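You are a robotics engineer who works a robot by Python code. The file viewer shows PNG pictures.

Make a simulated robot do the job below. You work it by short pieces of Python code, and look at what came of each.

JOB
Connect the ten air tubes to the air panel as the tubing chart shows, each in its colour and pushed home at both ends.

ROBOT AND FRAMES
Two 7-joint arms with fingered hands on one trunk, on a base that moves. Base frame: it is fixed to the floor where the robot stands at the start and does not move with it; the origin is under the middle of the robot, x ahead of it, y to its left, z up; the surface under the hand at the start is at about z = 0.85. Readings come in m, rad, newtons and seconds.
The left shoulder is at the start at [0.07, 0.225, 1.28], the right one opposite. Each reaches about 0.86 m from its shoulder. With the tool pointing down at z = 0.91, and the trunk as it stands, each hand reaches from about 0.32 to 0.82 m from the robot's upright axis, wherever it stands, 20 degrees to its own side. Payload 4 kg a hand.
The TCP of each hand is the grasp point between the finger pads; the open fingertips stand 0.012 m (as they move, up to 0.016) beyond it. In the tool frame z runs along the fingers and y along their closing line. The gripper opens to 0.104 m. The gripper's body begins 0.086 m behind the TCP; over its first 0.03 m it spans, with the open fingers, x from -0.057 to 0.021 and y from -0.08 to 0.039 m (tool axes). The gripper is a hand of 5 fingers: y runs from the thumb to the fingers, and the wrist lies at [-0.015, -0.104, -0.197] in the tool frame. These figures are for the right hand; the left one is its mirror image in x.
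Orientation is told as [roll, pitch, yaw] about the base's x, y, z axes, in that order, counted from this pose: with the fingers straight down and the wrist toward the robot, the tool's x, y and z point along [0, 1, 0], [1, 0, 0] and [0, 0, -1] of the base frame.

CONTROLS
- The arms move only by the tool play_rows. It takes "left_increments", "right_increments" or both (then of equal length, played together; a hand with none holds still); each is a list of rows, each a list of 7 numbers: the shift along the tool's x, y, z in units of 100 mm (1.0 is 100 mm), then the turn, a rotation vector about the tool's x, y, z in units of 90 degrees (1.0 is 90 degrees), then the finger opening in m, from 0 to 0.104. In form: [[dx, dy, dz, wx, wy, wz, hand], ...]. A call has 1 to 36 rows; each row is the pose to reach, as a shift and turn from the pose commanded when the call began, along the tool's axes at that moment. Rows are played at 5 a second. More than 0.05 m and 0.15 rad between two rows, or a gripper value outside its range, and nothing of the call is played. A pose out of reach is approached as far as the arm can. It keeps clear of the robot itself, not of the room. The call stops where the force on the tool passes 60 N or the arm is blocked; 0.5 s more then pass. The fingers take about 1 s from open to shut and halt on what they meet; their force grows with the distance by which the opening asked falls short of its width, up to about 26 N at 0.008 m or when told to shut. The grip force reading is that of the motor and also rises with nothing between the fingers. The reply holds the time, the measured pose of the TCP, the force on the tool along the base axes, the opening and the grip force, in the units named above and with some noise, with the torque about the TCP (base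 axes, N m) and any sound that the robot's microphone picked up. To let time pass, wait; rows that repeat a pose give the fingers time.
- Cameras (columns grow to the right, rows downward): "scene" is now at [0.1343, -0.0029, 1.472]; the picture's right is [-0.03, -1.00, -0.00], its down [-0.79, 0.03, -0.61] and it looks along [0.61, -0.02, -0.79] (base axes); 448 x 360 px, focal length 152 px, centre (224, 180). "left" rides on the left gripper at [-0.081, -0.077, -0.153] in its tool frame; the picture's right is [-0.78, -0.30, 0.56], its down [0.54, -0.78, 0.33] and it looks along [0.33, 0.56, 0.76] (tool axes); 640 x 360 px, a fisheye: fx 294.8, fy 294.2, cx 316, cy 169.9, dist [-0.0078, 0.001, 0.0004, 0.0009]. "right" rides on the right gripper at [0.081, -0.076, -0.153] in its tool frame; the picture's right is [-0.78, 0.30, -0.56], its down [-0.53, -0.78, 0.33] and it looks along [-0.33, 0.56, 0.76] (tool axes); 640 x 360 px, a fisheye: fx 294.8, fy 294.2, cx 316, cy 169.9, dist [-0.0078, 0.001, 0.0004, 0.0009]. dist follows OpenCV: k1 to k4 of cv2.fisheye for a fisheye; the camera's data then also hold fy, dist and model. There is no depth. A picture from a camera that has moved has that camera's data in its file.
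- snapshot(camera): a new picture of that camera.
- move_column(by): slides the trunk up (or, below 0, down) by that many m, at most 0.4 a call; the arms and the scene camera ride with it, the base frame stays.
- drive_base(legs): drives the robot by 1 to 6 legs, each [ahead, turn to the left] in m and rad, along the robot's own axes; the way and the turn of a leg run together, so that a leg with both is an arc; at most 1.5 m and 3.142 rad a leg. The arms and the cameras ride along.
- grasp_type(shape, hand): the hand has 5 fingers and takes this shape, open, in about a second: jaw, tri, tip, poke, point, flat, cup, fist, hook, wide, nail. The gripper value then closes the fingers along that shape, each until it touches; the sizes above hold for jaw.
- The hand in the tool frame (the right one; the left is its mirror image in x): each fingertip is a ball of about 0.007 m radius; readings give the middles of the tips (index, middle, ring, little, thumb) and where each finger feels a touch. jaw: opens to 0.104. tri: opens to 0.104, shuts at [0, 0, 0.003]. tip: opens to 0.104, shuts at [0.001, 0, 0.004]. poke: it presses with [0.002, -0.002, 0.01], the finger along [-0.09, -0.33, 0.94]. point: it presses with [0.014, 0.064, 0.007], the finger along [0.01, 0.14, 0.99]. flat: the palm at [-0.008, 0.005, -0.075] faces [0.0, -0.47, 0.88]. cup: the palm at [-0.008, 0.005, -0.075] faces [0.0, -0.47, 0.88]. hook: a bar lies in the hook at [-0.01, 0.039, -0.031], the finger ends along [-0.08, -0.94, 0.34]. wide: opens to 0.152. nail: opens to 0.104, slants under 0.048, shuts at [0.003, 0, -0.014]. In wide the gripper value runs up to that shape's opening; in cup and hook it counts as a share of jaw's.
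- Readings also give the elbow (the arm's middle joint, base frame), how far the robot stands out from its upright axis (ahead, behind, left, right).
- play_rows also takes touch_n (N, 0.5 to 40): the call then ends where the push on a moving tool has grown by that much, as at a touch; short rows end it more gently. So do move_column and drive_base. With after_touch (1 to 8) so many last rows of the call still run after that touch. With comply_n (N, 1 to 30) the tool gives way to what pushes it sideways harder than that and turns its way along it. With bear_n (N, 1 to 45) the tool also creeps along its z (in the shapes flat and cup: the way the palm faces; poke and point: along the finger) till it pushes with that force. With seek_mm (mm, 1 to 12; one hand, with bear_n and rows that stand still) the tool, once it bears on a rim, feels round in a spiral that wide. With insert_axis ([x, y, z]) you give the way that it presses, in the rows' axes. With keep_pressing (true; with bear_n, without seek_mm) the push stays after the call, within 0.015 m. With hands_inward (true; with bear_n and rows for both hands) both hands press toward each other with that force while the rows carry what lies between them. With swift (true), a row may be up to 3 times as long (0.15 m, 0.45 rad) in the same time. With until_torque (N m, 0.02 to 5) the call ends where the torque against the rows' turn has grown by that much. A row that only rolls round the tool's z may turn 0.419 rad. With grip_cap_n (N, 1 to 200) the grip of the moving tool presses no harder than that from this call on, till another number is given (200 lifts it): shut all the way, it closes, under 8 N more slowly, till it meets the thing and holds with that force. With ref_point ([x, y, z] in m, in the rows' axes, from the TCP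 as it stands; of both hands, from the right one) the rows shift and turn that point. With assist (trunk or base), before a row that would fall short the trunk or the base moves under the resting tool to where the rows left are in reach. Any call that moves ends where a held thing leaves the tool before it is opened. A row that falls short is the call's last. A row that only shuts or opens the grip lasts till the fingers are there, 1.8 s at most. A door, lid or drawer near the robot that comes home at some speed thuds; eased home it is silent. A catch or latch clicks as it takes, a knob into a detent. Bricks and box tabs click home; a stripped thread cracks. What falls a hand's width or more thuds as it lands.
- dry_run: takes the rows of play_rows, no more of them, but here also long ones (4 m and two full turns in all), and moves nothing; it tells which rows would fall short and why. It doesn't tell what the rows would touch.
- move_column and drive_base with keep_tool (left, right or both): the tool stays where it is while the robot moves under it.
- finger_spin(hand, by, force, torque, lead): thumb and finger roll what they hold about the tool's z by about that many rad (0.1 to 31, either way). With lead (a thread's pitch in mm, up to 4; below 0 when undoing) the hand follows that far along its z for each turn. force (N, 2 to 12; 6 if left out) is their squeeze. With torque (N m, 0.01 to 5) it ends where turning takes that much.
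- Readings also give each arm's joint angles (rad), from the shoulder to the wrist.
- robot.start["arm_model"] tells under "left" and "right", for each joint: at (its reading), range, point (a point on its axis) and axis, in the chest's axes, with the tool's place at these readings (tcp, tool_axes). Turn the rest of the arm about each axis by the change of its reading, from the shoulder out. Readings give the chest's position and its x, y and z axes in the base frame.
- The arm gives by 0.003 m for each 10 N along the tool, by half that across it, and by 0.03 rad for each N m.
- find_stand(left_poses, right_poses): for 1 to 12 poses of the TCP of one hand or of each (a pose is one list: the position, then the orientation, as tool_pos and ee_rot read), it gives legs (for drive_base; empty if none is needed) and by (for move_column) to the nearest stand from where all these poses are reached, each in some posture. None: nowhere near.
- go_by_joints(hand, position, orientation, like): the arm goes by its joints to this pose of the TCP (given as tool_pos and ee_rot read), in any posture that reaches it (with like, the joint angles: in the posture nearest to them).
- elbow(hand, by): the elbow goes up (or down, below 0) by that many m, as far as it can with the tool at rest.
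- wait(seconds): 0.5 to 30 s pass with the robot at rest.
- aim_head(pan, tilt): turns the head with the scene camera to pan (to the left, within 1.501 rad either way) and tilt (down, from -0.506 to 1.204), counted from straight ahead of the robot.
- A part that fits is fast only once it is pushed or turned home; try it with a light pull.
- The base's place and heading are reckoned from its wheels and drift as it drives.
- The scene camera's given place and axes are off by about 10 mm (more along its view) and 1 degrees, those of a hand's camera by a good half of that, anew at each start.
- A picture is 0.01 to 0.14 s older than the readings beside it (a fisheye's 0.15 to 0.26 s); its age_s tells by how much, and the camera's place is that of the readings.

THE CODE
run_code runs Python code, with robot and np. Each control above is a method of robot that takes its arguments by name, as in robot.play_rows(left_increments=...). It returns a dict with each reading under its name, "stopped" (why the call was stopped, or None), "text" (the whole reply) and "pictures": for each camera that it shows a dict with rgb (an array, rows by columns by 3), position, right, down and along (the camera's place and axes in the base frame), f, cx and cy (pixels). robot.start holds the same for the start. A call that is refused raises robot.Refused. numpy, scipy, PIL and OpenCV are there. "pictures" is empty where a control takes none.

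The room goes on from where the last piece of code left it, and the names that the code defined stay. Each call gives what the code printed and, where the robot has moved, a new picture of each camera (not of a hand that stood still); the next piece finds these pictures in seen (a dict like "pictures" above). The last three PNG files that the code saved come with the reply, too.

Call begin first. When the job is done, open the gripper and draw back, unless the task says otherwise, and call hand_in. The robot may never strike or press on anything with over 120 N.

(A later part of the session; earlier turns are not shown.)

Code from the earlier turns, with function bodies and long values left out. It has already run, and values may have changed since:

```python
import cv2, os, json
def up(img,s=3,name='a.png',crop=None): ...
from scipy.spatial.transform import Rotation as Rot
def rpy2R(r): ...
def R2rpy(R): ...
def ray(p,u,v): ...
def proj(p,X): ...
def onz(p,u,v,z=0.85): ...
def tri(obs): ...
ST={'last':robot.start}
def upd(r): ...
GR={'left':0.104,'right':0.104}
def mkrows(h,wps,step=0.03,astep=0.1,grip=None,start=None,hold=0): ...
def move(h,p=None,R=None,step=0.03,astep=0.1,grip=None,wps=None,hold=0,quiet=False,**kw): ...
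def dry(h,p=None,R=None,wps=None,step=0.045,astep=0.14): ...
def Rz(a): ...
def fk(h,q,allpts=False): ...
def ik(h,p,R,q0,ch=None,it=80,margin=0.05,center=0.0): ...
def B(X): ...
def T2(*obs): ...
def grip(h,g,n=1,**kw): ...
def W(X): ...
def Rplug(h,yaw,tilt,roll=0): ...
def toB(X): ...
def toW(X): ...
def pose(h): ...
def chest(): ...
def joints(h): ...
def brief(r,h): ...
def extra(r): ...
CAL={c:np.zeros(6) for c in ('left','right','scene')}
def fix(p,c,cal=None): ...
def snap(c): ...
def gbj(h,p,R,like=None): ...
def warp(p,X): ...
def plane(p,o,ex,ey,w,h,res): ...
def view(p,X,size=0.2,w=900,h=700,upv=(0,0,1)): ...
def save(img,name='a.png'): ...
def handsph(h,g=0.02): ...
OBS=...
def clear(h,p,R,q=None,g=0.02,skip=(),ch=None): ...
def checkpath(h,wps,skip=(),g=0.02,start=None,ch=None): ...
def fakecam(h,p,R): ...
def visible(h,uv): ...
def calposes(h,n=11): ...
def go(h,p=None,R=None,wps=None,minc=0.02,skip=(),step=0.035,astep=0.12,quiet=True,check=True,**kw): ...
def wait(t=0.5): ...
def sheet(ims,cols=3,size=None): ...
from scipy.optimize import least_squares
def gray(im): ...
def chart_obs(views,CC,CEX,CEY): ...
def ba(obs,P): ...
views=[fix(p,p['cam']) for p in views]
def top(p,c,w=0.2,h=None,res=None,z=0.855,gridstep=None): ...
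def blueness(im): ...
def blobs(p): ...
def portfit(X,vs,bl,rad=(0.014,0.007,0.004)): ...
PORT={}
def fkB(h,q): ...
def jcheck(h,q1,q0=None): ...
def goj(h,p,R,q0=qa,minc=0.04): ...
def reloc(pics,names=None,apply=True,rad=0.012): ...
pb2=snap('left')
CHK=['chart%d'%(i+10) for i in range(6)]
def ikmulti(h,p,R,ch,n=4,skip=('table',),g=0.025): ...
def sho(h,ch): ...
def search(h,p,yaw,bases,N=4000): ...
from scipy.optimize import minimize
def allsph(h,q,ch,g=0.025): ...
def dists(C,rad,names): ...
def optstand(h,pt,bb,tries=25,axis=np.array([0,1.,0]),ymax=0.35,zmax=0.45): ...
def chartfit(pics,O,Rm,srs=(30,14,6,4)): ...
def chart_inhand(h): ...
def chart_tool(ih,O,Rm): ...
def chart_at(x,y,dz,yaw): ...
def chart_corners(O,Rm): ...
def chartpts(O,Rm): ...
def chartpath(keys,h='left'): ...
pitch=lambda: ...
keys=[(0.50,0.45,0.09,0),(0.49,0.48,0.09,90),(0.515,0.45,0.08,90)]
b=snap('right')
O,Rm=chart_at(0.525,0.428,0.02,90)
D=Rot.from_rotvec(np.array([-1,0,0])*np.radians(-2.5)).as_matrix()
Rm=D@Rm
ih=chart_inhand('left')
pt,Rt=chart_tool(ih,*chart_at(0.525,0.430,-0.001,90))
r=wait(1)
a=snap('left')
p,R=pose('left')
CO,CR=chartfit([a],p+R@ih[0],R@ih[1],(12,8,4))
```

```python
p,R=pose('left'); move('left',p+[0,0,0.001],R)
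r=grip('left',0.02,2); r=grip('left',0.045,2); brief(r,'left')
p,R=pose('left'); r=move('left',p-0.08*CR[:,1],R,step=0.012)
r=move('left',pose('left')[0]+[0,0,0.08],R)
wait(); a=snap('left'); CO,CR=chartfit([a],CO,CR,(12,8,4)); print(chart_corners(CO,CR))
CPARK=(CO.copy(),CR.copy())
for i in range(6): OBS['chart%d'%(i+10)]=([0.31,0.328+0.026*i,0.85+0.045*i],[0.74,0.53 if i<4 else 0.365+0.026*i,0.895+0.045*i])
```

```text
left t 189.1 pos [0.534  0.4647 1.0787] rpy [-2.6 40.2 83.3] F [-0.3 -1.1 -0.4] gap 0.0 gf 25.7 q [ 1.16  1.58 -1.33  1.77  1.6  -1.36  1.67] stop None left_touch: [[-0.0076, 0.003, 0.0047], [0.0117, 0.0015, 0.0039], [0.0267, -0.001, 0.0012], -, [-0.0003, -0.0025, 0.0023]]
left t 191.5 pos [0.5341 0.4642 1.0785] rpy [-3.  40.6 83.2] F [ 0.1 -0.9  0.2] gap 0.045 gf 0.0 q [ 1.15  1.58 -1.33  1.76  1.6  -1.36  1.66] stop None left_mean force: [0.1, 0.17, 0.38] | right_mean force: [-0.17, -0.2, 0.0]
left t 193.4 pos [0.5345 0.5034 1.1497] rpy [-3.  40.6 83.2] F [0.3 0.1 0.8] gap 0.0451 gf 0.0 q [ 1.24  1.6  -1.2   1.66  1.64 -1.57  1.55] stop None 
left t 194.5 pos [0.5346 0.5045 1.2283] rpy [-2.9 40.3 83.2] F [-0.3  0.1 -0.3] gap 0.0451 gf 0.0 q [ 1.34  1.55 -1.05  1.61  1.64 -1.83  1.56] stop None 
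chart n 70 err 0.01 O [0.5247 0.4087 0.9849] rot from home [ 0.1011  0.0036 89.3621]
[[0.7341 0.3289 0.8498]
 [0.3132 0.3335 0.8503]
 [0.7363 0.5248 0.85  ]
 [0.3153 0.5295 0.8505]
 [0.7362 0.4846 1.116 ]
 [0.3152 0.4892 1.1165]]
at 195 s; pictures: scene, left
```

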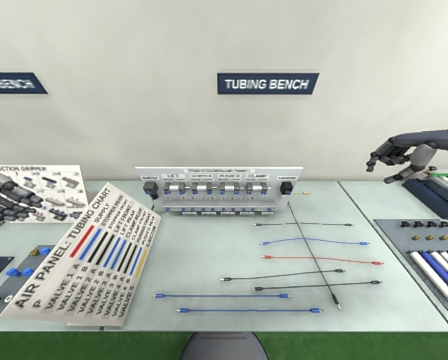

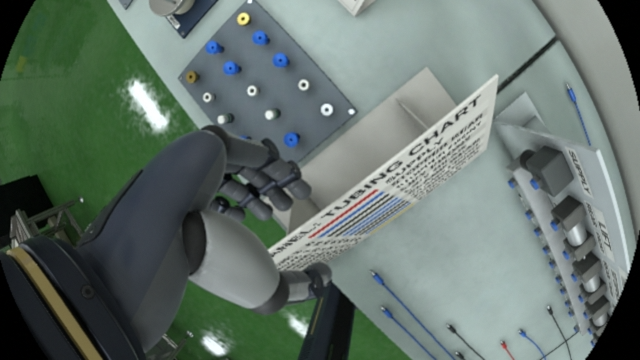

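```python
r=upd(robot.grasp_type(shape='tip',hand='left')); grip('left',0.025,2)
go('left',[0.50,0.40,1.30],rpy2R([-0.2,0,0.2]),quiet=False)
sv=[]
poses=[([0.55,-0.30,1.10],Rplug('right',30,45,20)),([0.62,-0.28,0.99],Rplug('right',10,55,30)),([0.62,-0.15,1.10],Rplug('right',10,55,30)),([0.62,-0.05,0.97],Rplug('right',20,55,40)),([0.62,0.05,1.10],Rplug('right',20,55,40)),([0.62,0.16,0.97],Rplug('right',30,55,40)),([0.62,0.20,1.10],Rplug('right',35,55,40))]
print(checkpath('right',poses)); dry('right',wps=poses)
```

```text
left t 201.0 pos [0.4982 0.4004 1.3005] rpy [-11.1   0.1  11.5] F [ 0.3 -0.4  0. ] gap 0.0234 gf 0.1 q [ 1.45  1.82 -0.92  2.23  1.66 -1.35  0.73] stop None 
((0.078, 'cyl', 0), np.float64(0.0132), array([ 0.41, -0.35, -0.85,  1.7 , -0.28, -1.58,  2.42]))
every row is in reach
right fingertips at the last pose, as now bent (base frame): [[0.574, 0.324, 1.085], [0.538, 0.293, 1.118], [0.521, 0.287, 1.114], [0.51, 0.281, 1.111], [0.548, 0.346, 1.114]]
at 201 s; pictures: scene, left
```

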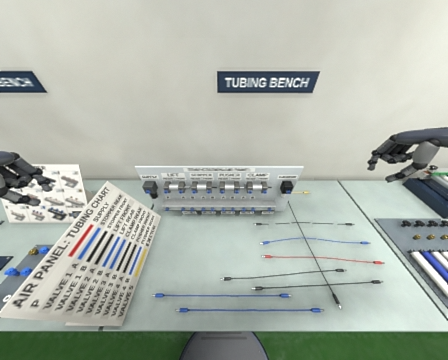

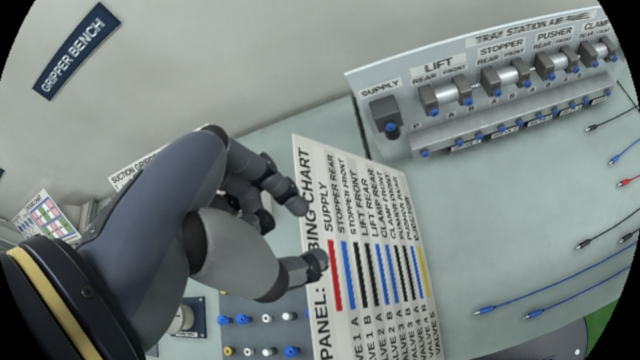

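```python
for p,R in poses:
    r=go('right',p,R,quiet=False)
    if r['stopped']: break
    wait(); sv.append(snap('right'))
def front(p,c,w,h,res,x=0.717):
    return plane(p,[x,c[0],c[1]],[0,-1,0],[0,0,-1],int(round(w/res)),int(round(h/res)),res).copy()
save(sheet(sv,2,(640,360)),'a.png')
```

```text
ik warn 0.0132 [-0.26  0.75  0.23  2.46  0.55 -1.46  1.89]
right t 204.2 pos [ 0.5519 -0.2978  1.1005] rpy [ 45.2  19.9 -60. ] F [0.2 0.1 0.4] gap 0.0319 gf 0.0 q [-0.19  0.56  0.27  2.49  0.51 -1.56  1.72] stop None 
right t 206.2 pos [ 0.6191 -0.282   0.9908] rpy [ 55.1  30.3 -79.8] F [0.1 0.2 0.2] gap 0.0319 gf 0.0 q [-0.18  0.21  0.04  2.16 -0.02 -1.22  2.05] stop None 
right t 208.1 pos [ 0.6198 -0.1496  1.0973] rpy [ 55.1  29.9 -80.1] F [0.6 1.  0.4] gap 0.0319 gf 0.1 q [ 0.17  0.19 -0.46  2.33 -0.27 -1.78  2.32] stop None 
right t 210.1 pos [ 0.6192 -0.0495  0.9719] rpy [ 55.1  39.7 -69.9] F [ 0.8 -0.5 -0.2] gap 0.0319 gf 0.1 q [ 0.05  0.2  -0.61  2.02 -0.2  -1.31  2.51] stop None 
right t 212.2 pos [0.6188 0.0472 1.0992] rpy [ 54.6  40.1 -70.1] F [-0.1 -0.4  0.1] gap 0.0319 gf 0.2 q [ 0.39 -0.04 -0.83  2.05 -0.23 -1.78  2.6 ] stop None 
right t 214.3 pos [0.6214 0.1623 0.9695] rpy [ 55.4  39.6 -59.7] F [-0.  -0.2 -0.3] gap 0.0319 gf 0.1 q [ 0.52 -0.03 -1.19  1.58 -0.13 -1.36  2.92] stop None 
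right t 216.0 pos [0.6199 0.1988 1.1012] rpy [ 54.4  40.2 -55.6] F [ 0.   0.  -0.1] gap 0.0319 gf 0.1 q [ 0.9  -0.08 -1.28  1.7   0.23 -1.6   3.  ] stop None
at 217 s; pictures: scene, right, a.png
```

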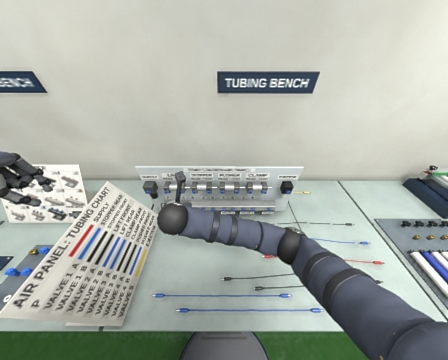

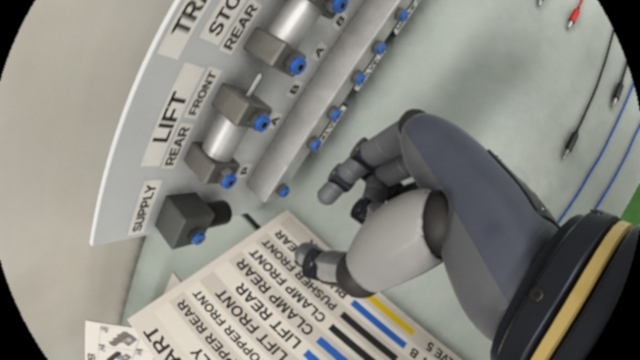

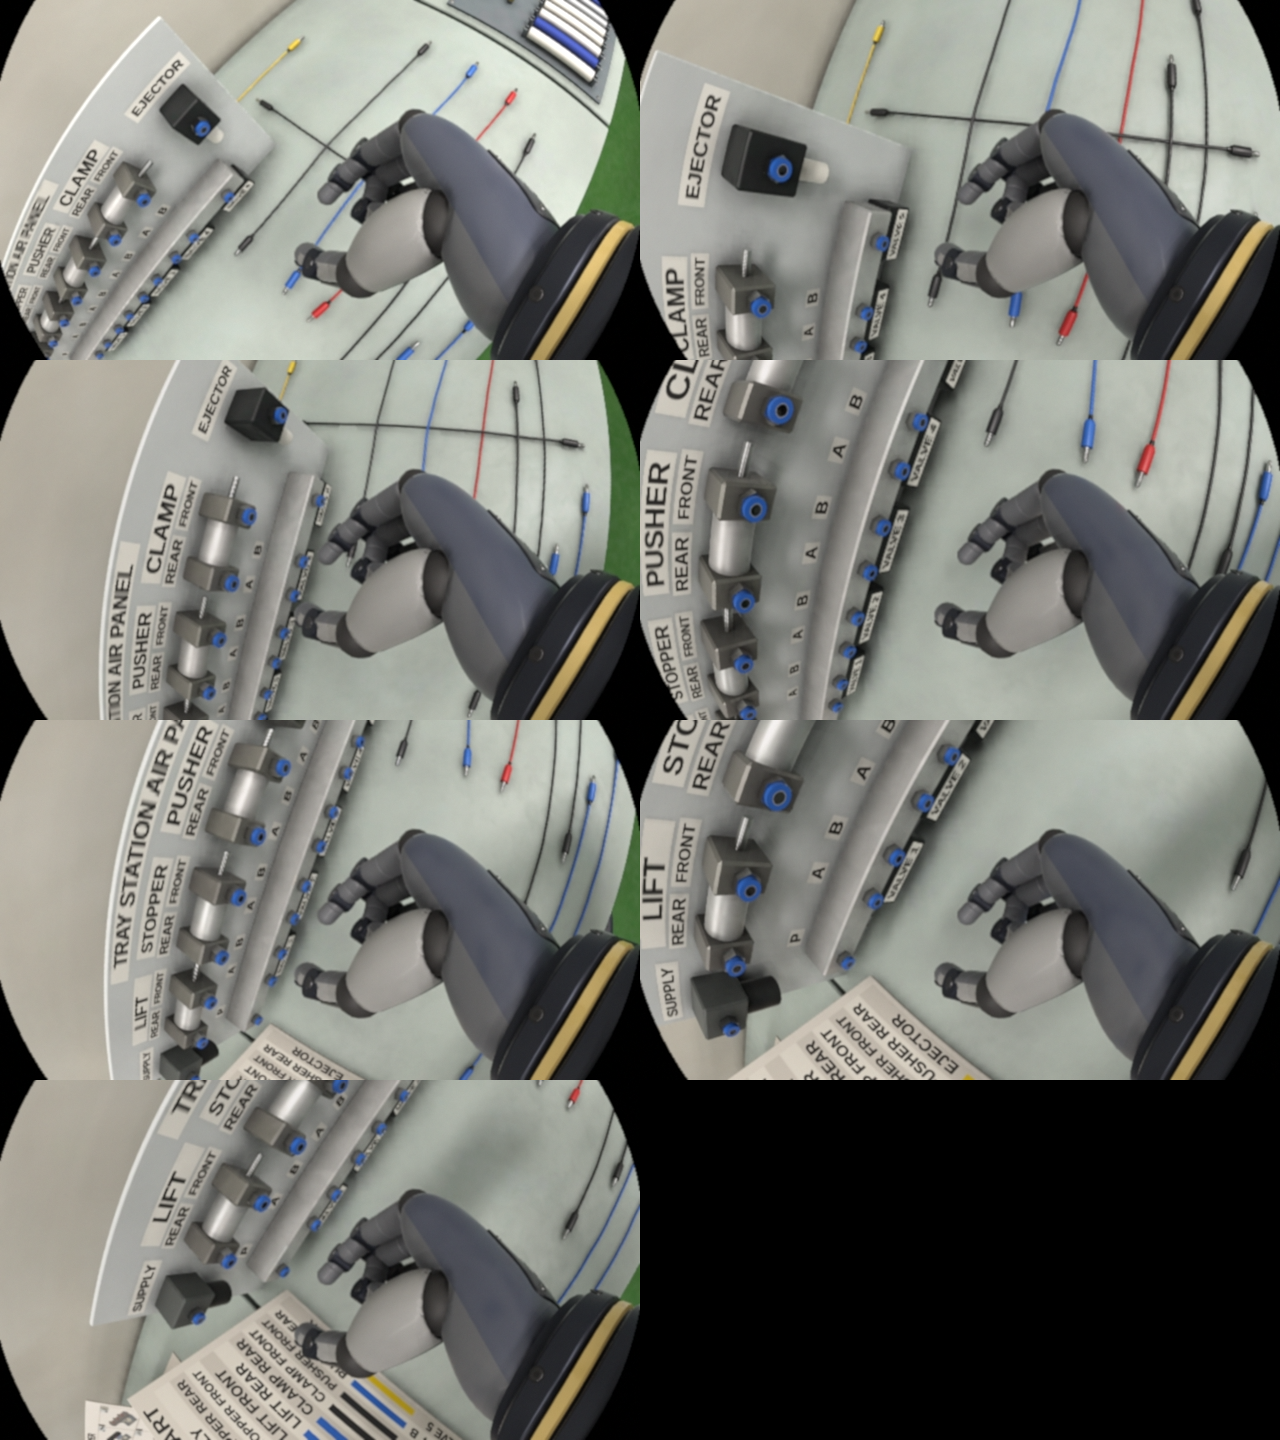

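```python
BLs=[blobs(p) for p in sv]; PF={}
for n in PORT:
    X,k,e=portfit(PORT[n],sv,BLs,(0.006,0.003)); PF[n]=X; print(n,X,X-PORT[n],k,round(e,2))
ims=[front(sv[3],PF['pushF'][1:],0.04,0.04,0.0001,0.716),front(sv[5],PF['stopR'][1:],0.04,0.04,0.0001,0.717),front(sv[3],PF['v4A'][1:],0.04,0.04,0.0001,0.716),
 view(sv[2],PF['clampF'],0.05,400,400)['rgb'],view(sv[3],PF['v4A'],0.05,400,400)['rgb'],view(sv[5],PF['stopR'],0.05,400,400)['rgb']]
save(sheet(ims,3))
```

```text
supply [0.7248 0.327  1.0593] [ 0.0043 -0.0013 -0.0017] 3 0.55
liftR [0.723  0.2489 1.0608] [ 0.0027 -0.0011  0.0003] 3 0.32
liftF [0.7237 0.1852 1.06  ] [ 0.0038 -0.0004 -0.0008] 3 0.28
stopR [0.7215 0.1266 1.0609] [ 0.002  -0.0012  0.0001] 5 0.66
stopF [0.722  0.064  1.0596] [ 0.0028  0.0004 -0.0012] 4 0.71
pushR [0.7198 0.0042 1.0611] [ 0.0012 -0.0013  0.0003] 4 0.54
pushF [ 0.7195 -0.0598  1.061 ] [ 0.0009 -0.0014  0.0006] 4 0.6
clampR [ 0.7186 -0.1175  1.0608] [ 0.0005 -0.0011  0.0003] 3 0.42
clampF [ 0.7182 -0.1812  1.0605] [ 0.0005 -0.0006 -0.0006] 3 0.33
ejector [ 0.7174 -0.2832  1.0607] [ 0.0001 -0.0002 -0.0003] 3 0.27
P [0.7207 0.283  0.931 ] [0. 0. 0.] 0 0
v1A [0.7232 0.1999 0.9307] [ 0.003  -0.0004 -0.0003] 4 0.42
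v1B [0.7228 0.1535 0.9308] [ 0.0029 -0.001  -0.0002] 4 0.42
v2A [0.7225 0.0995 0.9294] [ 0.0029 -0.0008 -0.0016] 5 0.59
v2B [0.7213 0.0536 0.9309] [ 0.002  -0.0009 -0.0001] 6 0.59
v3A [ 0.7211 -0.0001  0.9302] [ 0.0021 -0.0004 -0.0008] 5 0.62
v3B [ 0.7198 -0.0469  0.9316] [ 0.0011 -0.0014  0.0006] 4 0.44
v4A [ 0.7191 -0.1006  0.9313] [ 0.0007 -0.0009  0.0003] 5 0.56
v4B [ 0.7186 -0.1468  0.932 ] [ 0.0005 -0.0013  0.001 ] 5 0.5
v5 [ 0.7179 -0.2284  0.9314] [ 0.0003 -0.0007  0.0004] 3 0.32
at 217 s; pictures: a.png
```

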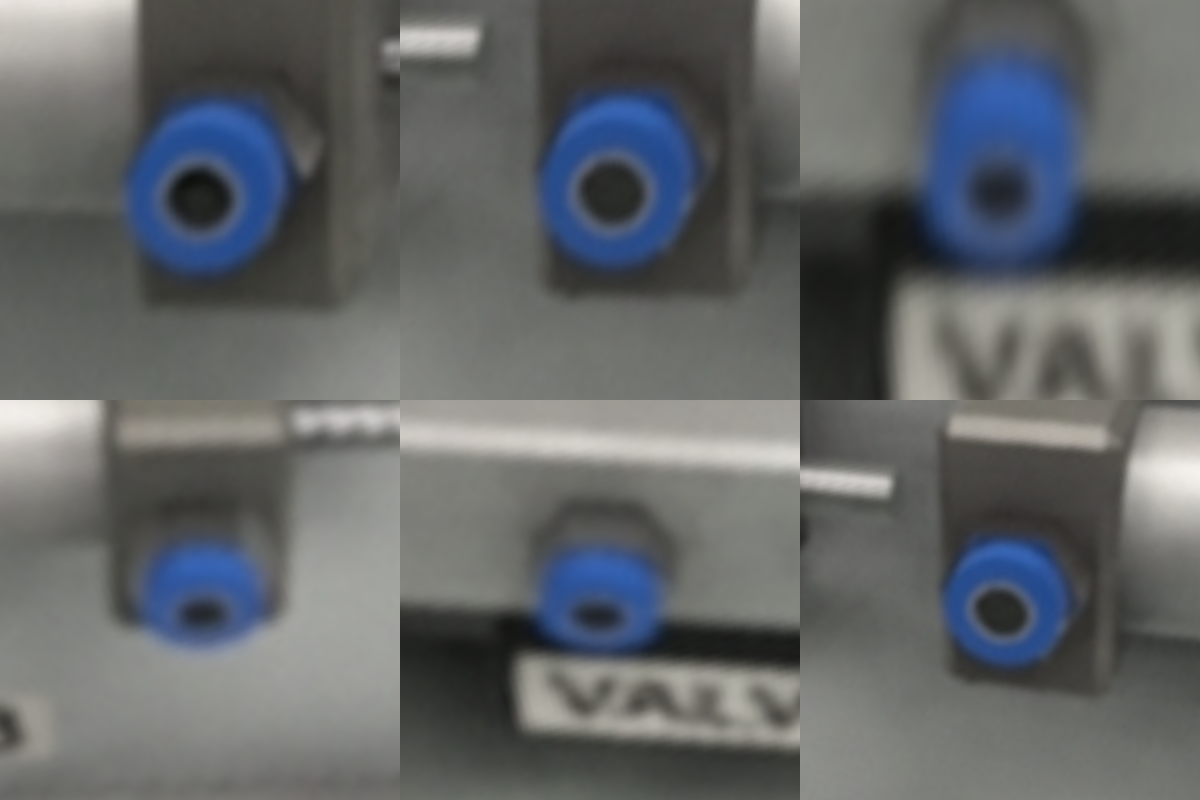

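```python
def holefind(p,X,sr=0.004):
    D=np.linalg.norm(X-p['position']); res=0.0002; n=int(sr/res); hw=33
    im=front(p,X[1:],(2*(hw+n)+1)*res,(2*(hw+n)+1)*res,res,X[0]); b=blueness(im)
    yy,xx=np.mgrid[-hw:hw+1,-hw:hw+1]*res; rr=np.hypot(xx,yy); t=(rr>0.0039).astype(np.float32); t=cv2.GaussianBlur(t,(0,0),max(1,0.9*D/295/res))
    msk=(rr<0.0062).astype(np.float32)
    m=cv2.matchTemplate(b,t,cv2.TM_CCOEFF_NORMED,mask=msk); m=np.nan_to_num(m,nan=0,posinf=0,neginf=0)
    mean=cv2.matchTemplate(b,(msk*t)/(msk*t).sum(),cv2.TM_CCORR); m[mean<25]=0
    _,mx,_,(a,c)=cv2.minMaxLoc(m); N=im.shape[0]
    Y=np.array([X[0],X[1]-(a+hw-N/2)*res,X[2]-(c+hw-N/2)*res])
    return Y,mx
ys=dict(supply=0.3272,liftR=0.2492,liftF=0.1852,stopR=0.1272,stopF=0.0632,pushR=0.0052,pushF=-0.0588,clampR=-0.1168,clampF=-0.1808,ejector=-0.2828,P=0.2822,v1A=0.1997,v1B=0.1537,v2A=0.0997,v2B=0.0537,v3A=-0.0003,v3B=-0.0463,v4A=-0.1003,v4B=-0.1463,v5=-0.2283)
HOLE={n:np.array([0.7175+0.011*y,y,1.060 if i<10 else 0.930]) for i,(n,y) in enumerate(ys.items())}
for it in range(2):
    M=[]
    for k,p in enumerate(sv+[views[10],views[0],views[12]][:0]):
        for n,X in HOLE.items():
            uv=proj(p,X); d=X-p['position']; D=np.linalg.norm(d)
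            if not visible('right',uv) or D>0.32 or d[0]/D<0.35: continue
            Y,mx=holefind(p,X)
            if mx>0.7: M.append((k,n,proj(p,Y)))
    names=list(HOLE)
    def hm(x,n): 
        X=HOLE[n]; return X+[x[0]+x[1]*X[1],x[4+names.index(n)],x[2]+x[3]*(X[2]>1)]
    f=lambda x: np.r_[np.concatenate([proj(fix(sv[k],'right',CAL['right']+x[24+6*k:30+6*k]),hm(x,n))-uv for k,n,uv in M])/0.3,x[4:24]/0.003,(x[24:].reshape(-1,6)/np.array([.0004]*3+[.001]*3)).ravel()]
    x=least_squares(f,np.zeros(24+6*len(sv)),loss='soft_l1',x_scale=0.001).x
    print(len(M),x[:4],np.round(x[4:24]*1000,1),np.abs(f(x)[:2*len(M)]).mean()*0.3)
    HOLE={n:hm(x,n) for n in names}
for n in names: print(n,HOLE[n],sum(m[1]==n for m in M))
go('right',[0.58,0.0,1.10],Rplug('right',50,45,20),quiet=False)
go('right',[0.55,-0.25,1.05],Rplug('right',90,30,0),quiet=False)
```

```text
32 [ 0.0002 -0.0031  0.0006 -0.0002] [-0.4 -0.9 -0.7 -0.5 -0.6 -0.6 -0.6 -0.6 -0.4 -0.4 -0.  -0.2 -0.3 -0.1 -0.1 -0.1 -0.3 -0.2  0.  -0.2] 0.09972584020433906
32 [-0.0001  0.0002  0.0001 -0.0001] [-0.5 -0.2 -0.1 -0.2 -0.1 -0.1 -0.   0.  -0.1  0.   0.  -0.4 -0.3 -0.3 -0.2 -0.2  0.  -0.1 -0.1 -0.1] 0.10220039803620763
supply [0.7203 0.3263 1.0604] 1
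liftR [0.7197 0.2481 1.0604] 2
liftF [0.7192 0.1844 1.0604] 2
stopR [0.7187 0.1265 1.0604] 3
stopF [0.7182 0.0625 1.0604] 2
pushR [0.7177 0.0045 1.0604] 2
pushF [ 0.7172 -0.0594  1.0604] 3
clampR [ 0.7167 -0.1173  1.0604] 2
clampF [ 0.7162 -0.1813  1.0604] 2
ejector [ 0.7154 -0.2831  1.0604] 3
P [0.7199 0.2822 0.9307] 0
v1A [0.7193 0.1991 0.9307] 1
v1B [0.7189 0.1531 0.9307] 1
v2A [0.7185 0.0993 0.9307] 1
v2B [0.7181 0.0534 0.9307] 2
v3A [ 0.7177 -0.0006  0.9307] 1
v3B [ 0.7173 -0.0466  0.9307] 1
v4A [ 0.7169 -0.1006  0.9307] 1
v4B [ 0.7165 -0.1464  0.9307] 1
v5 [ 0.7158 -0.2286  0.9307] 1
right t 218.2 pos [ 0.5802 -0.0003  1.1   ] rpy [ 45.3  19.8 -39.9] F [-0.2  0.1 -0.4] gap 0.0319 gf 0.1 q [ 0.89  0.53 -1.24  2.28  0.38 -1.61  2.52] stop None 
right t 220.3 pos [ 0.5485 -0.2492  1.0498] rpy [29.9  0.1 -0.1] F [-1.1 -0.3 -0.7] gap 0.0319 gf 0.2 q [ 0.89  1.49 -1.37  2.23  0.89 -0.47  1.21] stop None
at 220 s; pictures: scene, right
```

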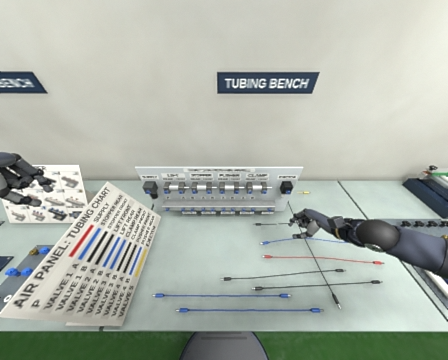

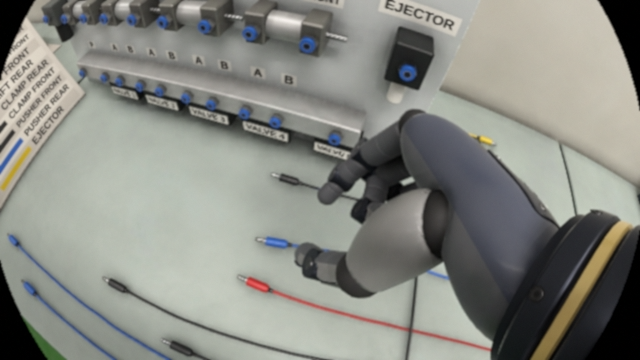

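```python
for n in HOLE: PORT[n]=HOLE[n]+[0.002,0,0]
AX=np.array([1,-0.008,0]); AX/=np.linalg.norm(AX)
def likel(im,col):
    im=im.astype(np.float32); r,g,b=im[...,0],im[...,1],im[...,2]; s=r+g+b+40
    if col=='red': return np.clip((r-(g+b)/2)/s*3.0,0,1)
    if col=='blue': return np.clip((b-r)/s*3.2-0.08,0,1)
    if col=='yellow': return np.clip(((r+g)/2-b)/s*3.6-0.08,0,1)
    m=np.percentile(s,70); return np.clip((m-s)/(m-170),0,1)
def cylpts(c,d,a,b,r):
    u=np.cross(d,[0.13,0.21,0.97]); u/=np.linalg.norm(u); v=np.cross(d,u); t=np.linspace(0,2*np.pi,20,endpoint=False)[:,None]
    ring=r*(np.cos(t)*u+np.sin(t)*v); return np.r_[c+a*d+ring,c+b*d+ring]
def drawcyl(img,V,c,d,a,b,r,val=255):
    uv=proj(V,cylpts(c,d,a,b,r)); h=cv2.convexHull(np.round(uv*16).astype(np.int32)); cv2.fillConvexPoly(img,h,val,cv2.LINE_AA,4)
def overlay(V,c,d,colr=(0,255,0),img=None):
    img=V['rgb'].copy() if img is None else img
    for a,b,r in ((-0.015,0.015,0.006),(0.015,0.029,0.003),(-0.021,-0.015,0.003)):
        h=cv2.convexHull(np.round(proj(V,cylpts(c,d,a,b,r))*16).astype(np.int32)); cv2.polylines(img,[h],True,colr,1,cv2.LINE_AA,4)
    return img
def dvec(yaw,pitch=0): return np.array([np.cos(yaw)*np.cos(pitch),np.sin(yaw)*np.cos(pitch),np.sin(pitch)])
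def rend(V,c,d,col,sig):
    m=np.zeros(V['rgb'].shape[:2],np.uint8); drawcyl(m,V,c,d,-0.015,0.015,0.0058); drawcyl(m,V,c,d,-0.033,-0.021,0.0018)
    if col=='black': drawcyl(m,V,c,d,-0.021,-0.015,0.003); m2=np.zeros_like(m); drawcyl(m2,V,c,d,0.015,0.029,0.0028,60); m=np.maximum(m,m2)
    return cv2.GaussianBlur(m.astype(np.float32)/255,(0,0),sig)
def findplug(pics,c,yaw,col,sr=0.02,dy=30,z=0.856,freez=False):
    pics=pics if isinstance(pics,list) else [pics]; c=np.array([c[0],c[1],z]); yaw=np.radians(yaw)
    V=view(pics[0],c,0.075+2*sr,200,200,upv=(1,0,0.1)); Lk=likel(V['rgb'],col); best=(-1,); px=(0.075+2*sr)/200; n=int(sr/px)
    sig=0.9*np.linalg.norm(c-V['position'])/295/px
    for y in yaw+np.radians(np.arange(-dy,dy+1,6)):
        t=rend(V,c,dvec(y),col,sig); w=np.zeros((200,200),np.uint8); drawcyl(w,V,c,dvec(y),-0.03,0.028,0.0125)
        m=np.nan_to_num(cv2.matchTemplate(Lk,t[n:200-n,n:200-n],cv2.TM_CCOEFF_NORMED,mask=(w[n:200-n,n:200-n]>0).astype(np.float32)),nan=0,posinf=0,neginf=0)
        m[cv2.matchTemplate(Lk,t[n:200-n,n:200-n]/t.sum(),cv2.TM_CCORR)<0.25]=0
        _,mx,_,(a,b)=cv2.minMaxLoc(m)
        if mx>best[0]: best=(mx,y,a-n,b-n)
    c=onz(V,100+best[2],100+best[3],z); yaw=best[1]
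    Vs=[view(p,c,0.08,160,160,upv=(1,0,0.1)) for p in pics]; Ls=[likel(V['rgb'],col) for V in Vs]; Ws=[]
    for V in Vs: w=np.zeros((160,160),np.uint8); drawcyl(w,V,c,dvec(yaw),-0.028,0.026,0.0115); Ws.append(w>0)
    def cost(x):
        cc=c+np.array([x[0],x[1],x[3] if freez else 0])*0.001; s=0
        for V,Lk,w in zip(Vs,Ls,Ws):
            t=rend(V,cc,dvec(yaw+x[2]*0.04),col,0.9*np.linalg.norm(c-V['position'])/295/0.0005); s+=np.corrcoef(t[w],Lk[w])[0,1]
        return -s/len(Vs)
    k=4 if freez else 3
    o=minimize(cost,np.zeros(k),method='Nelder-Mead',options=dict(initial_simplex=np.r_[np.zeros((1,k)),np.eye(k)],xatol=0.03,fatol=1e-5))
    c=c+np.array([o.x[0],o.x[1],o.x[3] if freez else 0])*0.001; yaw=yaw+o.x[2]*0.04
    ims=[overlay(view(p,c,0.1,400,400,upv=(1,0,0.1)),c,dvec(yaw)) for p in pics]
    print('plug',col,c,round(np.degrees(yaw),1),'ncc',round(-o.fun,3))
    return c,np.degrees(yaw),-o.fun,ims
a=snap('right'); ims=[]
for c,y,col in (([0.527,-0.192],88,'red'),([0.588,-0.195],98,'blue'),([0.685,-0.175],90,'black')):
    for pic in (a,sv[0],sv[3]): ims+=findplug(pic,c,y,col)[3]
ims+=findplug([sv[0],sv[1]],[0.527,-0.192],88,'red',freez=True)[3]
ims+=findplug([sv[2]],[0.375,-0.41],185,'black')[3]
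save(sheet(ims,4,(330,330)))
```

```text
plug red [ 0.5278 -0.1988  0.856 ] 87.8 ncc 0.96
plug red [ 0.5269 -0.1927  0.856 ] 87.5 ncc 0.958
plug red [ 0.5277 -0.1944  0.856 ] 87.8 ncc 0.939
plug blue [ 0.589  -0.2015  0.856 ] 100.4 ncc 0.948
plug blue [ 0.588  -0.1962  0.856 ] 98.8 ncc 0.923
plug blue [ 0.5893 -0.1978  0.856 ] 99.8 ncc 0.913
plug black [ 0.6844 -0.1855  0.856 ] 90.8 ncc 0.941
plug black [ 0.6835 -0.1804  0.856 ] 90.7 ncc 0.955
plug black [ 0.6851 -0.1803  0.856 ] 90.4 ncc 0.903
plug red [ 0.5266 -0.1926  0.8563] 87.5 ncc 0.952
plug black [ 0.3805 -0.4084  0.856 ] 185.2 ncc 0.929
at 220 s; pictures: a.png
```

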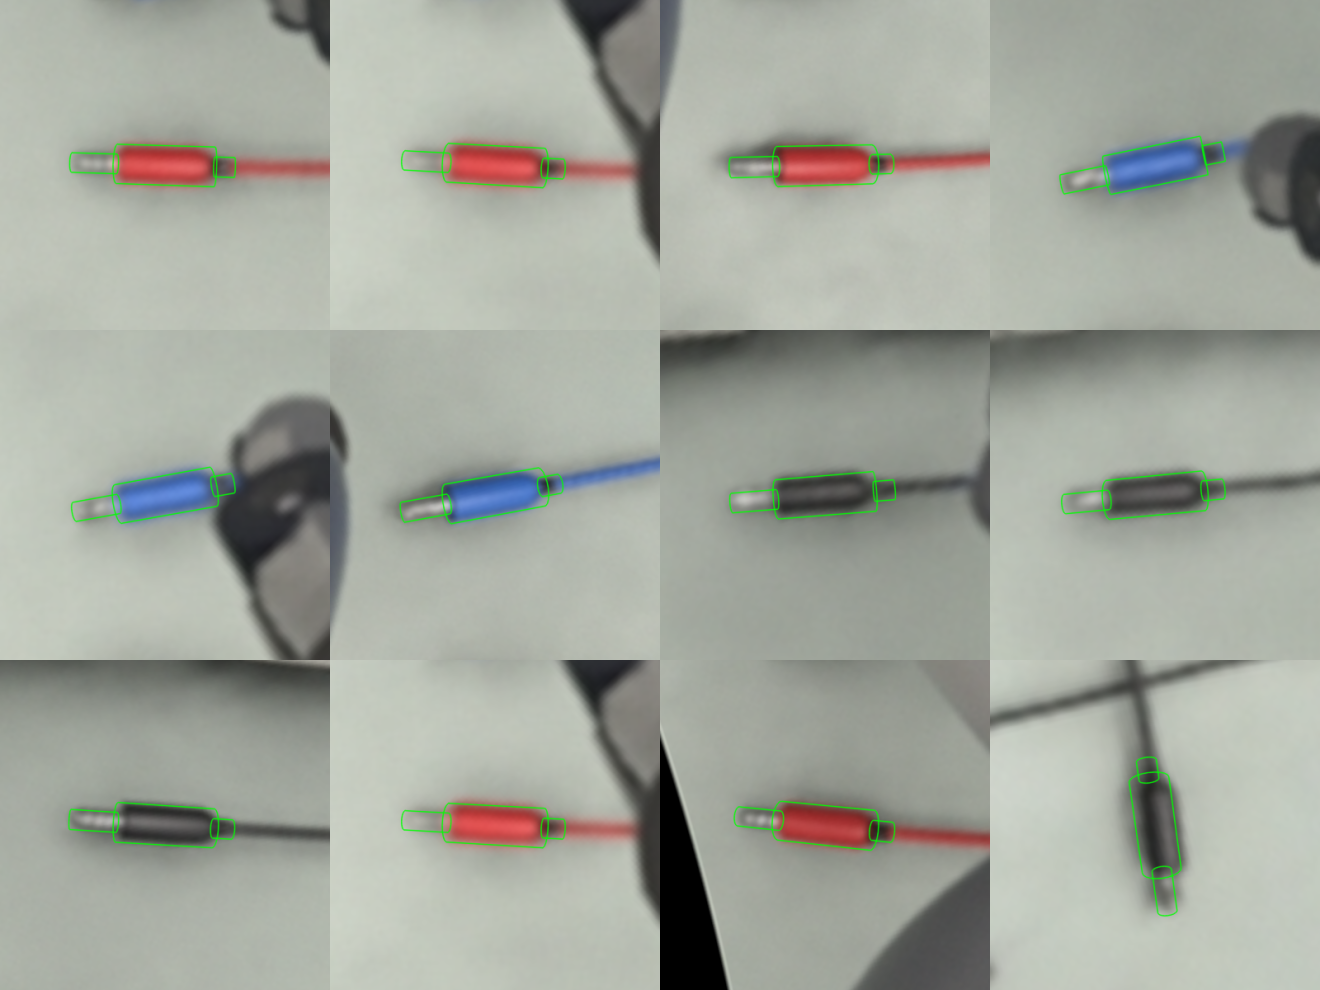

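```python
wait(); a=snap('right'); print(a['age_s'])
findplug(a,[0.527,-0.192],88,'red'); reloc([a],apply=False)
c,yw,_,ims=findplug([sv[2]],[0.375,-0.41],185,'black')
Rg=Rplug('right',yw,40); wps=[([0.45,-0.38,1.0],Rplug('right',135,35)),(c+[0,0,0.05],Rg)]
print(checkpath('right',wps,skip=('table',))); dry('right',wps=wps+[(c+[0,0,0.003],Rg)])
```

```text
0.203
plug red [ 0.5277 -0.1921  0.856 ] 86.9 ncc 0.965
reloc [0.0005 0.001  0.0002 0.0015] n 18 err 0.12
plug black [ 0.3805 -0.4084  0.856 ] 185.2 ncc 0.929
((0.131, 'cyl', 3), np.float64(0.0), array([ 0.59,  1.17, -1.21,  1.33,  2.02, -1.6 , -1.47]))
every row is in reach
right fingertips at the last pose, as now bent (base frame): [[0.455, -0.295, 0.856], [0.501, -0.307, 0.889], [0.518, -0.304, 0.885], [0.531, -0.301, 0.884], [0.47, -0.337, 0.857]]
at 221 s; pictures: scene
```

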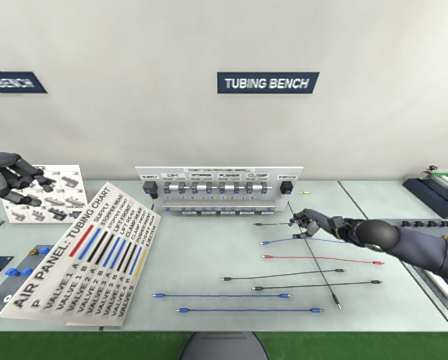

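```python
def look(*cams):
    wait(); out=[snap(c) for c in cams]; return out[0] if len(out)==1 else out
go('right',wps=wps,skip=('table',),quiet=False)
a=look('right'); c,yw,s,ims=findplug(a,c,yw,'black',sr=0.008,dy=12)
Rg=Rplug('right',yw,40)
move('right',c+[0,0,0.014],Rg,step=0.015)
a=look('right'); c2,yw2,s,im2=findplug(a,c,yw,'black',sr=0.004,dy=6)
print(ST['last']['right_fingertips'])
save(sheet(ims+im2,2))
```

```text
right t 224.2 pos [ 0.3833 -0.4099  0.9049] rpy [40.   0.1 95.6] F [-0.5 -0.4  0.2] gap 0.0319 gf 0.1 q [ 0.87  1.18 -1.6   1.32  2.16 -1.51 -1.53] stop None 
plug black [ 0.385  -0.4139  0.856 ] 190.8 ncc 0.595
right t 225.8 pos [ 0.3843 -0.4144  0.8706] rpy [ 40.1  -0.1 100.6] F [0.6 0.3 0.4] gap 0.0319 gf 0.1 q [ 0.83  1.08 -1.61  1.2   2.11 -1.52 -1.62] stop None 
plug black [ 0.3826 -0.4091  0.856 ] 187.0 ncc 0.736
[[0.0, 0.0217, 0.0042], [-0.0091, -0.0047, -0.0465], [-0.0251, -0.0072, -0.0546], [-0.0361, -0.0083, -0.0618], [0.0004, -0.0229, 0.0028]]
at 226 s; pictures: scene, right, a.png
```

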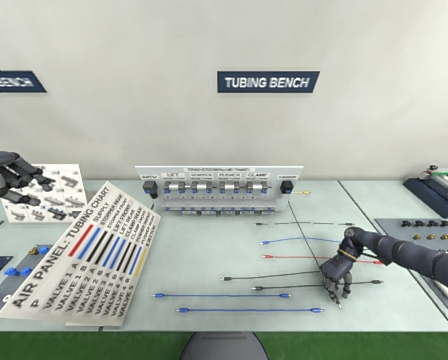

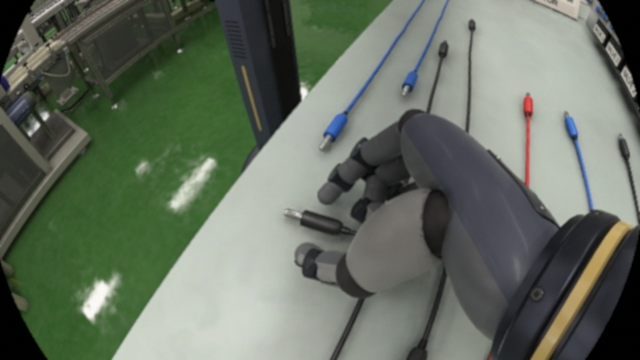

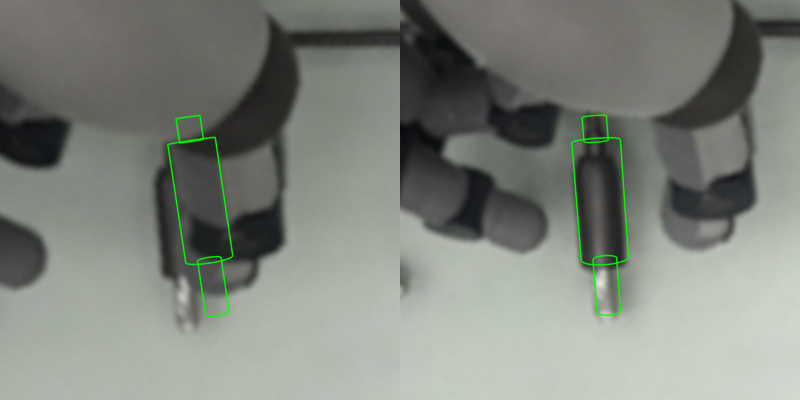

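```python
c=np.array([0.380,-0.409,0.856]); yw=185.5; Rg=Rplug('right',yw,40); d=dvec(np.radians(yw))
move('right',c-0.003*d+[0,0,0.012],Rg,step=0.015)
r=move('right',c-0.003*d+[0,0,-0.002],Rg,step=0.002,touch_n=2.5)
r=wait(); brief(r,'right')
a=snap('right'); save(overlay(view(a,c,0.08,600,600,upv=(1,0,0.1)),c,d))
```

```text
right t 226.9 pos [ 0.3834 -0.4081  0.8678] rpy [39.9 -0.3 95.3] F [-0.6 -0.5 -0.5] gap 0.0319 gf 0.2 q [ 0.83  1.09 -1.63  1.19  2.18 -1.48 -1.61] stop None 
right t 228.5 pos [ 0.3839 -0.408   0.8624] rpy [39.9 -0.3 95.6] F [-0.2 -0.6 -0.1] gap 0.0256 gf 7.7 q [ 0.82  1.08 -1.63  1.17  2.18 -1.48 -1.62] stop stopped in row 6 (right hand): the force on the tool changed by as much as was asked; the commanded pose now lies on the row's line, as far along as the tool got stopped in row 6 (right hand): the force on the tool changed by as much as was asked; the commanded pose now lies on the row's line, as far along as the tool got
right t 229.1 pos [ 0.384  -0.409   0.8619] rpy [40.  -0.4 95.4] F [0.4 1.  1.3] gap 0.0284 gf 0.1 q [ 0.82  1.08 -1.63  1.17  2.18 -1.48 -1.62] stop None left_mean force: [0.12, 0.16, 0.31] | right_mean force: [-0.43, 0.31, 0.26] | right_touch: [-, -, -, -, [-0.0048, -0.0223, 0.0112]]
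at 229 s; pictures: scene, right, a.png
```

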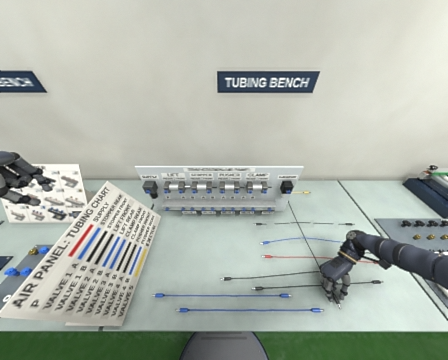

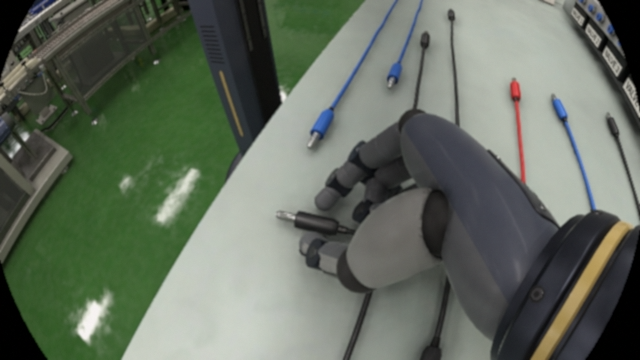

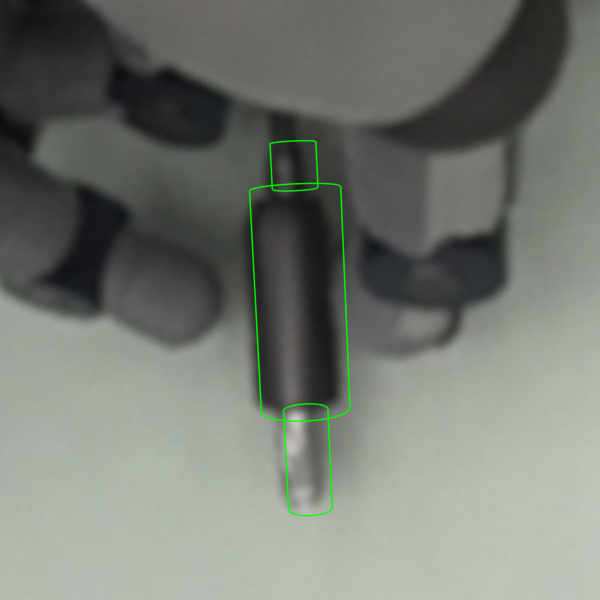

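```python
def tips(h):
    r=ST['last']; f=np.array(r[h+'_fingertips']); return f[0],f[4]
p,R=pose('right'); move('right',p+[0,0,0.0005],R,quiet=True)
r=grip('right',0.016,2); r=grip('right',0.0,3); brief(r,'right'); print(tips('right'))
a=look('right'); i1=overlay(view(a,c,0.08,600,600,upv=(1,0,0.1)),c,d)
p,R=pose('right'); r=move('right',p+[0,0,0.04],R,step=0.008)
a=look('right'); print(tips('right')); c2=c+pose('right')[0]-p; i2=overlay(view(a,c2,0.08,600,600,upv=(1,0,0.1)),c2,d)
save(sheet([i1,i2],2))
```

```text
right t 232.3 pos [ 0.3837 -0.408   0.863 ] rpy [39.9 -0.3 95.5] F [ 0.5 -0.1  1.4] gap 0.0095 gf 5.4 q [ 0.82  1.08 -1.63  1.18  2.18 -1.48 -1.62] stop None left_mean force: [-0.06, -0.01, 0.07] | right_mean force: [0.34, 0.12, 1.29] | right_touch: [[-0.0023, 0.0054, 0.006], -, -, -, [-0.0014, -0.0058, 0.0056]]
(array([0.0011, 0.0089, 0.0034]), array([ 0.0003, -0.0112,  0.0032]))
right t 234.2 pos [ 0.3828 -0.4084  0.8751] rpy [40.  -0.2 95.4] F [0.7 0.3 0.3] gap 0.0001 gf 17.2 q [ 0.83  1.11 -1.61  1.22  2.17 -1.48 -1.59] stop stopped in row 4 (right hand): the held thing left the tool; the commanded pose is now the measured one stopped in row 4 (right hand): the held thing left the tool; the commanded pose is now the measured one
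(array([ 0.0048, -0.0132, -0.0035]), array([-0.006 ,  0.0063, -0.0032]))
at 235 s; pictures: scene, right, a.png
```

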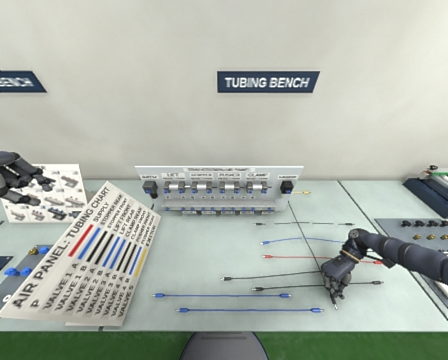

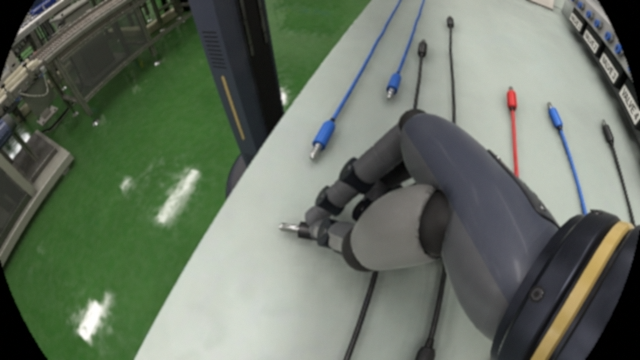

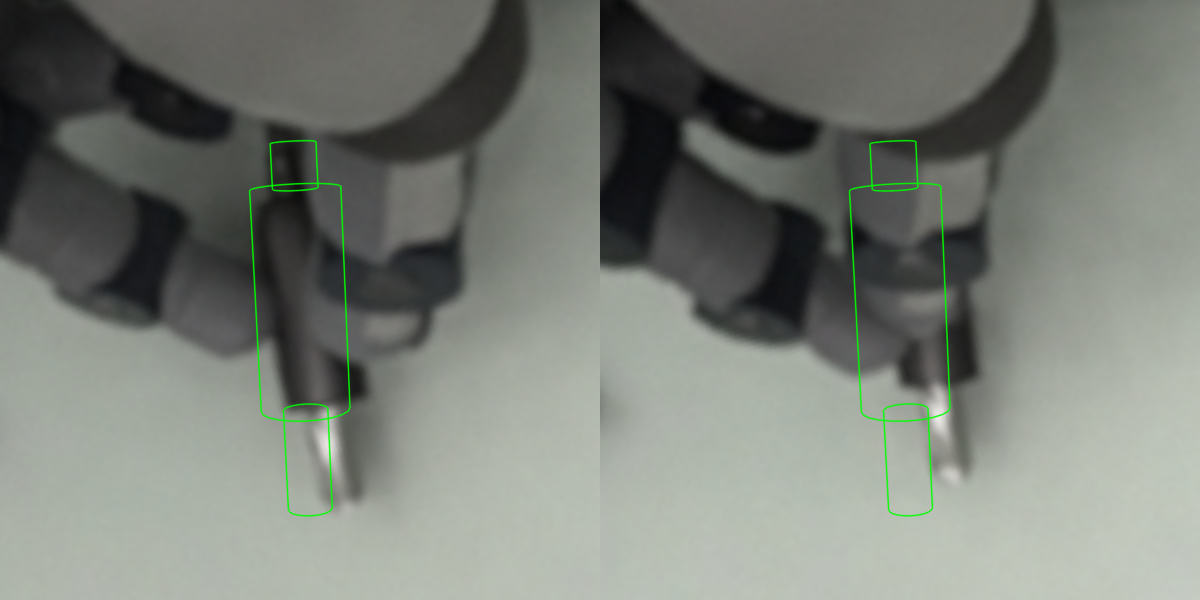

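```python
p,R=pose('right'); move('right',p+[0,0,0.02],R,quiet=True); grip('right',0.03,3)
r=upd(robot.grasp_type(shape='nail',hand='right')); r=grip('right',0.028,3); print(r['right_fingertips'])
def lookpose(h,c,yw,tilt):
    d=dvec(np.radians(yw)); R=Rplug(h,yw,tilt); return c-0.04*d+[0,0,0.035],R
go('right',*lookpose('right',c,yw,30),skip=('table',))
a=look('right'); c,yw,s,ims=findplug(a,c,yw+8,'black',sr=0.012,dy=24); save(sheet(ims,1))
```

```text
[[0.0016, 0.021, -0.0139], [-0.009, -0.0037, -0.0469], [-0.0253, -0.0069, -0.0547], [-0.036, -0.0082, -0.062], [0.0023, -0.0224, -0.0147]]
plug black [ 0.3807 -0.3979  0.856 ] 177.2 ncc 0.89
at 241 s; pictures: scene, right, a.png
```

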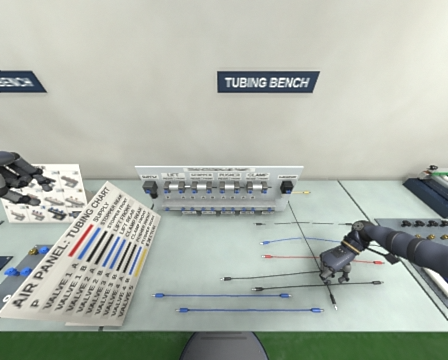

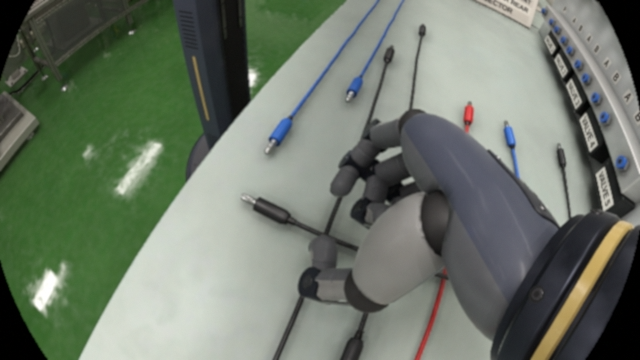

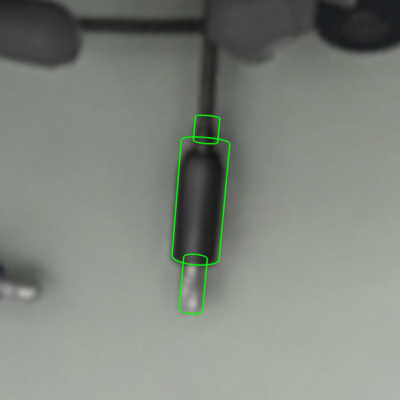

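```python
GN=np.array([0.0025,0,-0.014])
d=dvec(np.radians(yw)); Rg=Rplug('right',yw,30); pg=c-Rg@GN
move('right',pg+[0,0,0.018],Rg,step=0.015)
r=move('right',pg+[0,0,-0.003],Rg,step=0.002,touch_n=2.5); print('G z',(pose('right')[0]+Rg@GN))
r=wait(); brief(r,'right')
a=snap('right'); i0=overlay(view(a,c,0.08,500,500,upv=(1,0,0.1)),c,d)
Rr=pose('right')[1]
try:
    r=upd(robot.play_rows(right_increments=[[0,0,0,0,0,0,0.0]]*3,grip_cap_n=5,bear_n=3)); GR['right']=0.0; brief(r,'right'); print(tips('right'))
except robot.Refused as e: print(e)
a=look('right'); i1=overlay(view(a,c,0.08,500,500,upv=(1,0,0.1)),c,d)
save(sheet([i0,i1],2))
```

```text
right t 242.5 pos [ 0.374  -0.398   0.8599] rpy [29.7  0.2 87.4] F [ 0.1 -0.   0.5] gap 0.0293 gf 0.1 q [ 0.71  1.25 -1.55  1.39  2.22 -1.21 -1.62] stop None 
right t 245.1 pos [ 0.3771 -0.3971  0.8452] rpy [29.6  0.1 87.5] F [ 0.3 -0.1  1.5] gap 0.0293 gf 0.1 q [ 0.7   1.21 -1.54  1.34  2.22 -1.21 -1.64] stop stopped in row 10 (right hand): the force on the tool changed by as much as was asked; the commanded pose now lies on the row's line, as far along as the tool got stopped in row 10 (right hand): the force on the tool changed by as much as was asked; the commanded pose now lies on the row's line, as far along as the tool got
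G z [ 0.3819 -0.3973  0.8586]
right t 245.6 pos [ 0.3774 -0.3976  0.8451] rpy [29.6  0.2 87.4] F [ 0.2 -0.3  1.9] gap 0.0293 gf 0.3 q [ 0.7   1.21 -1.54  1.34  2.22 -1.21 -1.64] stop None left_mean force: [0.02, -0.08, 0.15] | right_mean force: [-0.39, 0.24, 1.3]
right t 248.1 pos [ 0.3753 -0.3978  0.8447] rpy [29.7  0.2 87.4] F [1.3 0.1 2.6] gap 0.0051 gf 4.9 q [ 0.69  1.21 -1.54  1.34  2.22 -1.21 -1.64] stop None left_mean force: [-0.22, 0.13, -0.18] | right_mean force: [0.66, 0.32, 2.42] | right_touch: [[0.0036, 0.0027, -0.0116], -, -, -, [0.0027, -0.0076, -0.0115]]
(array([ 0.0038,  0.0081, -0.0124]), array([ 0.0029, -0.0133, -0.0152]))
at 249 s; pictures: scene, right, a.png
```

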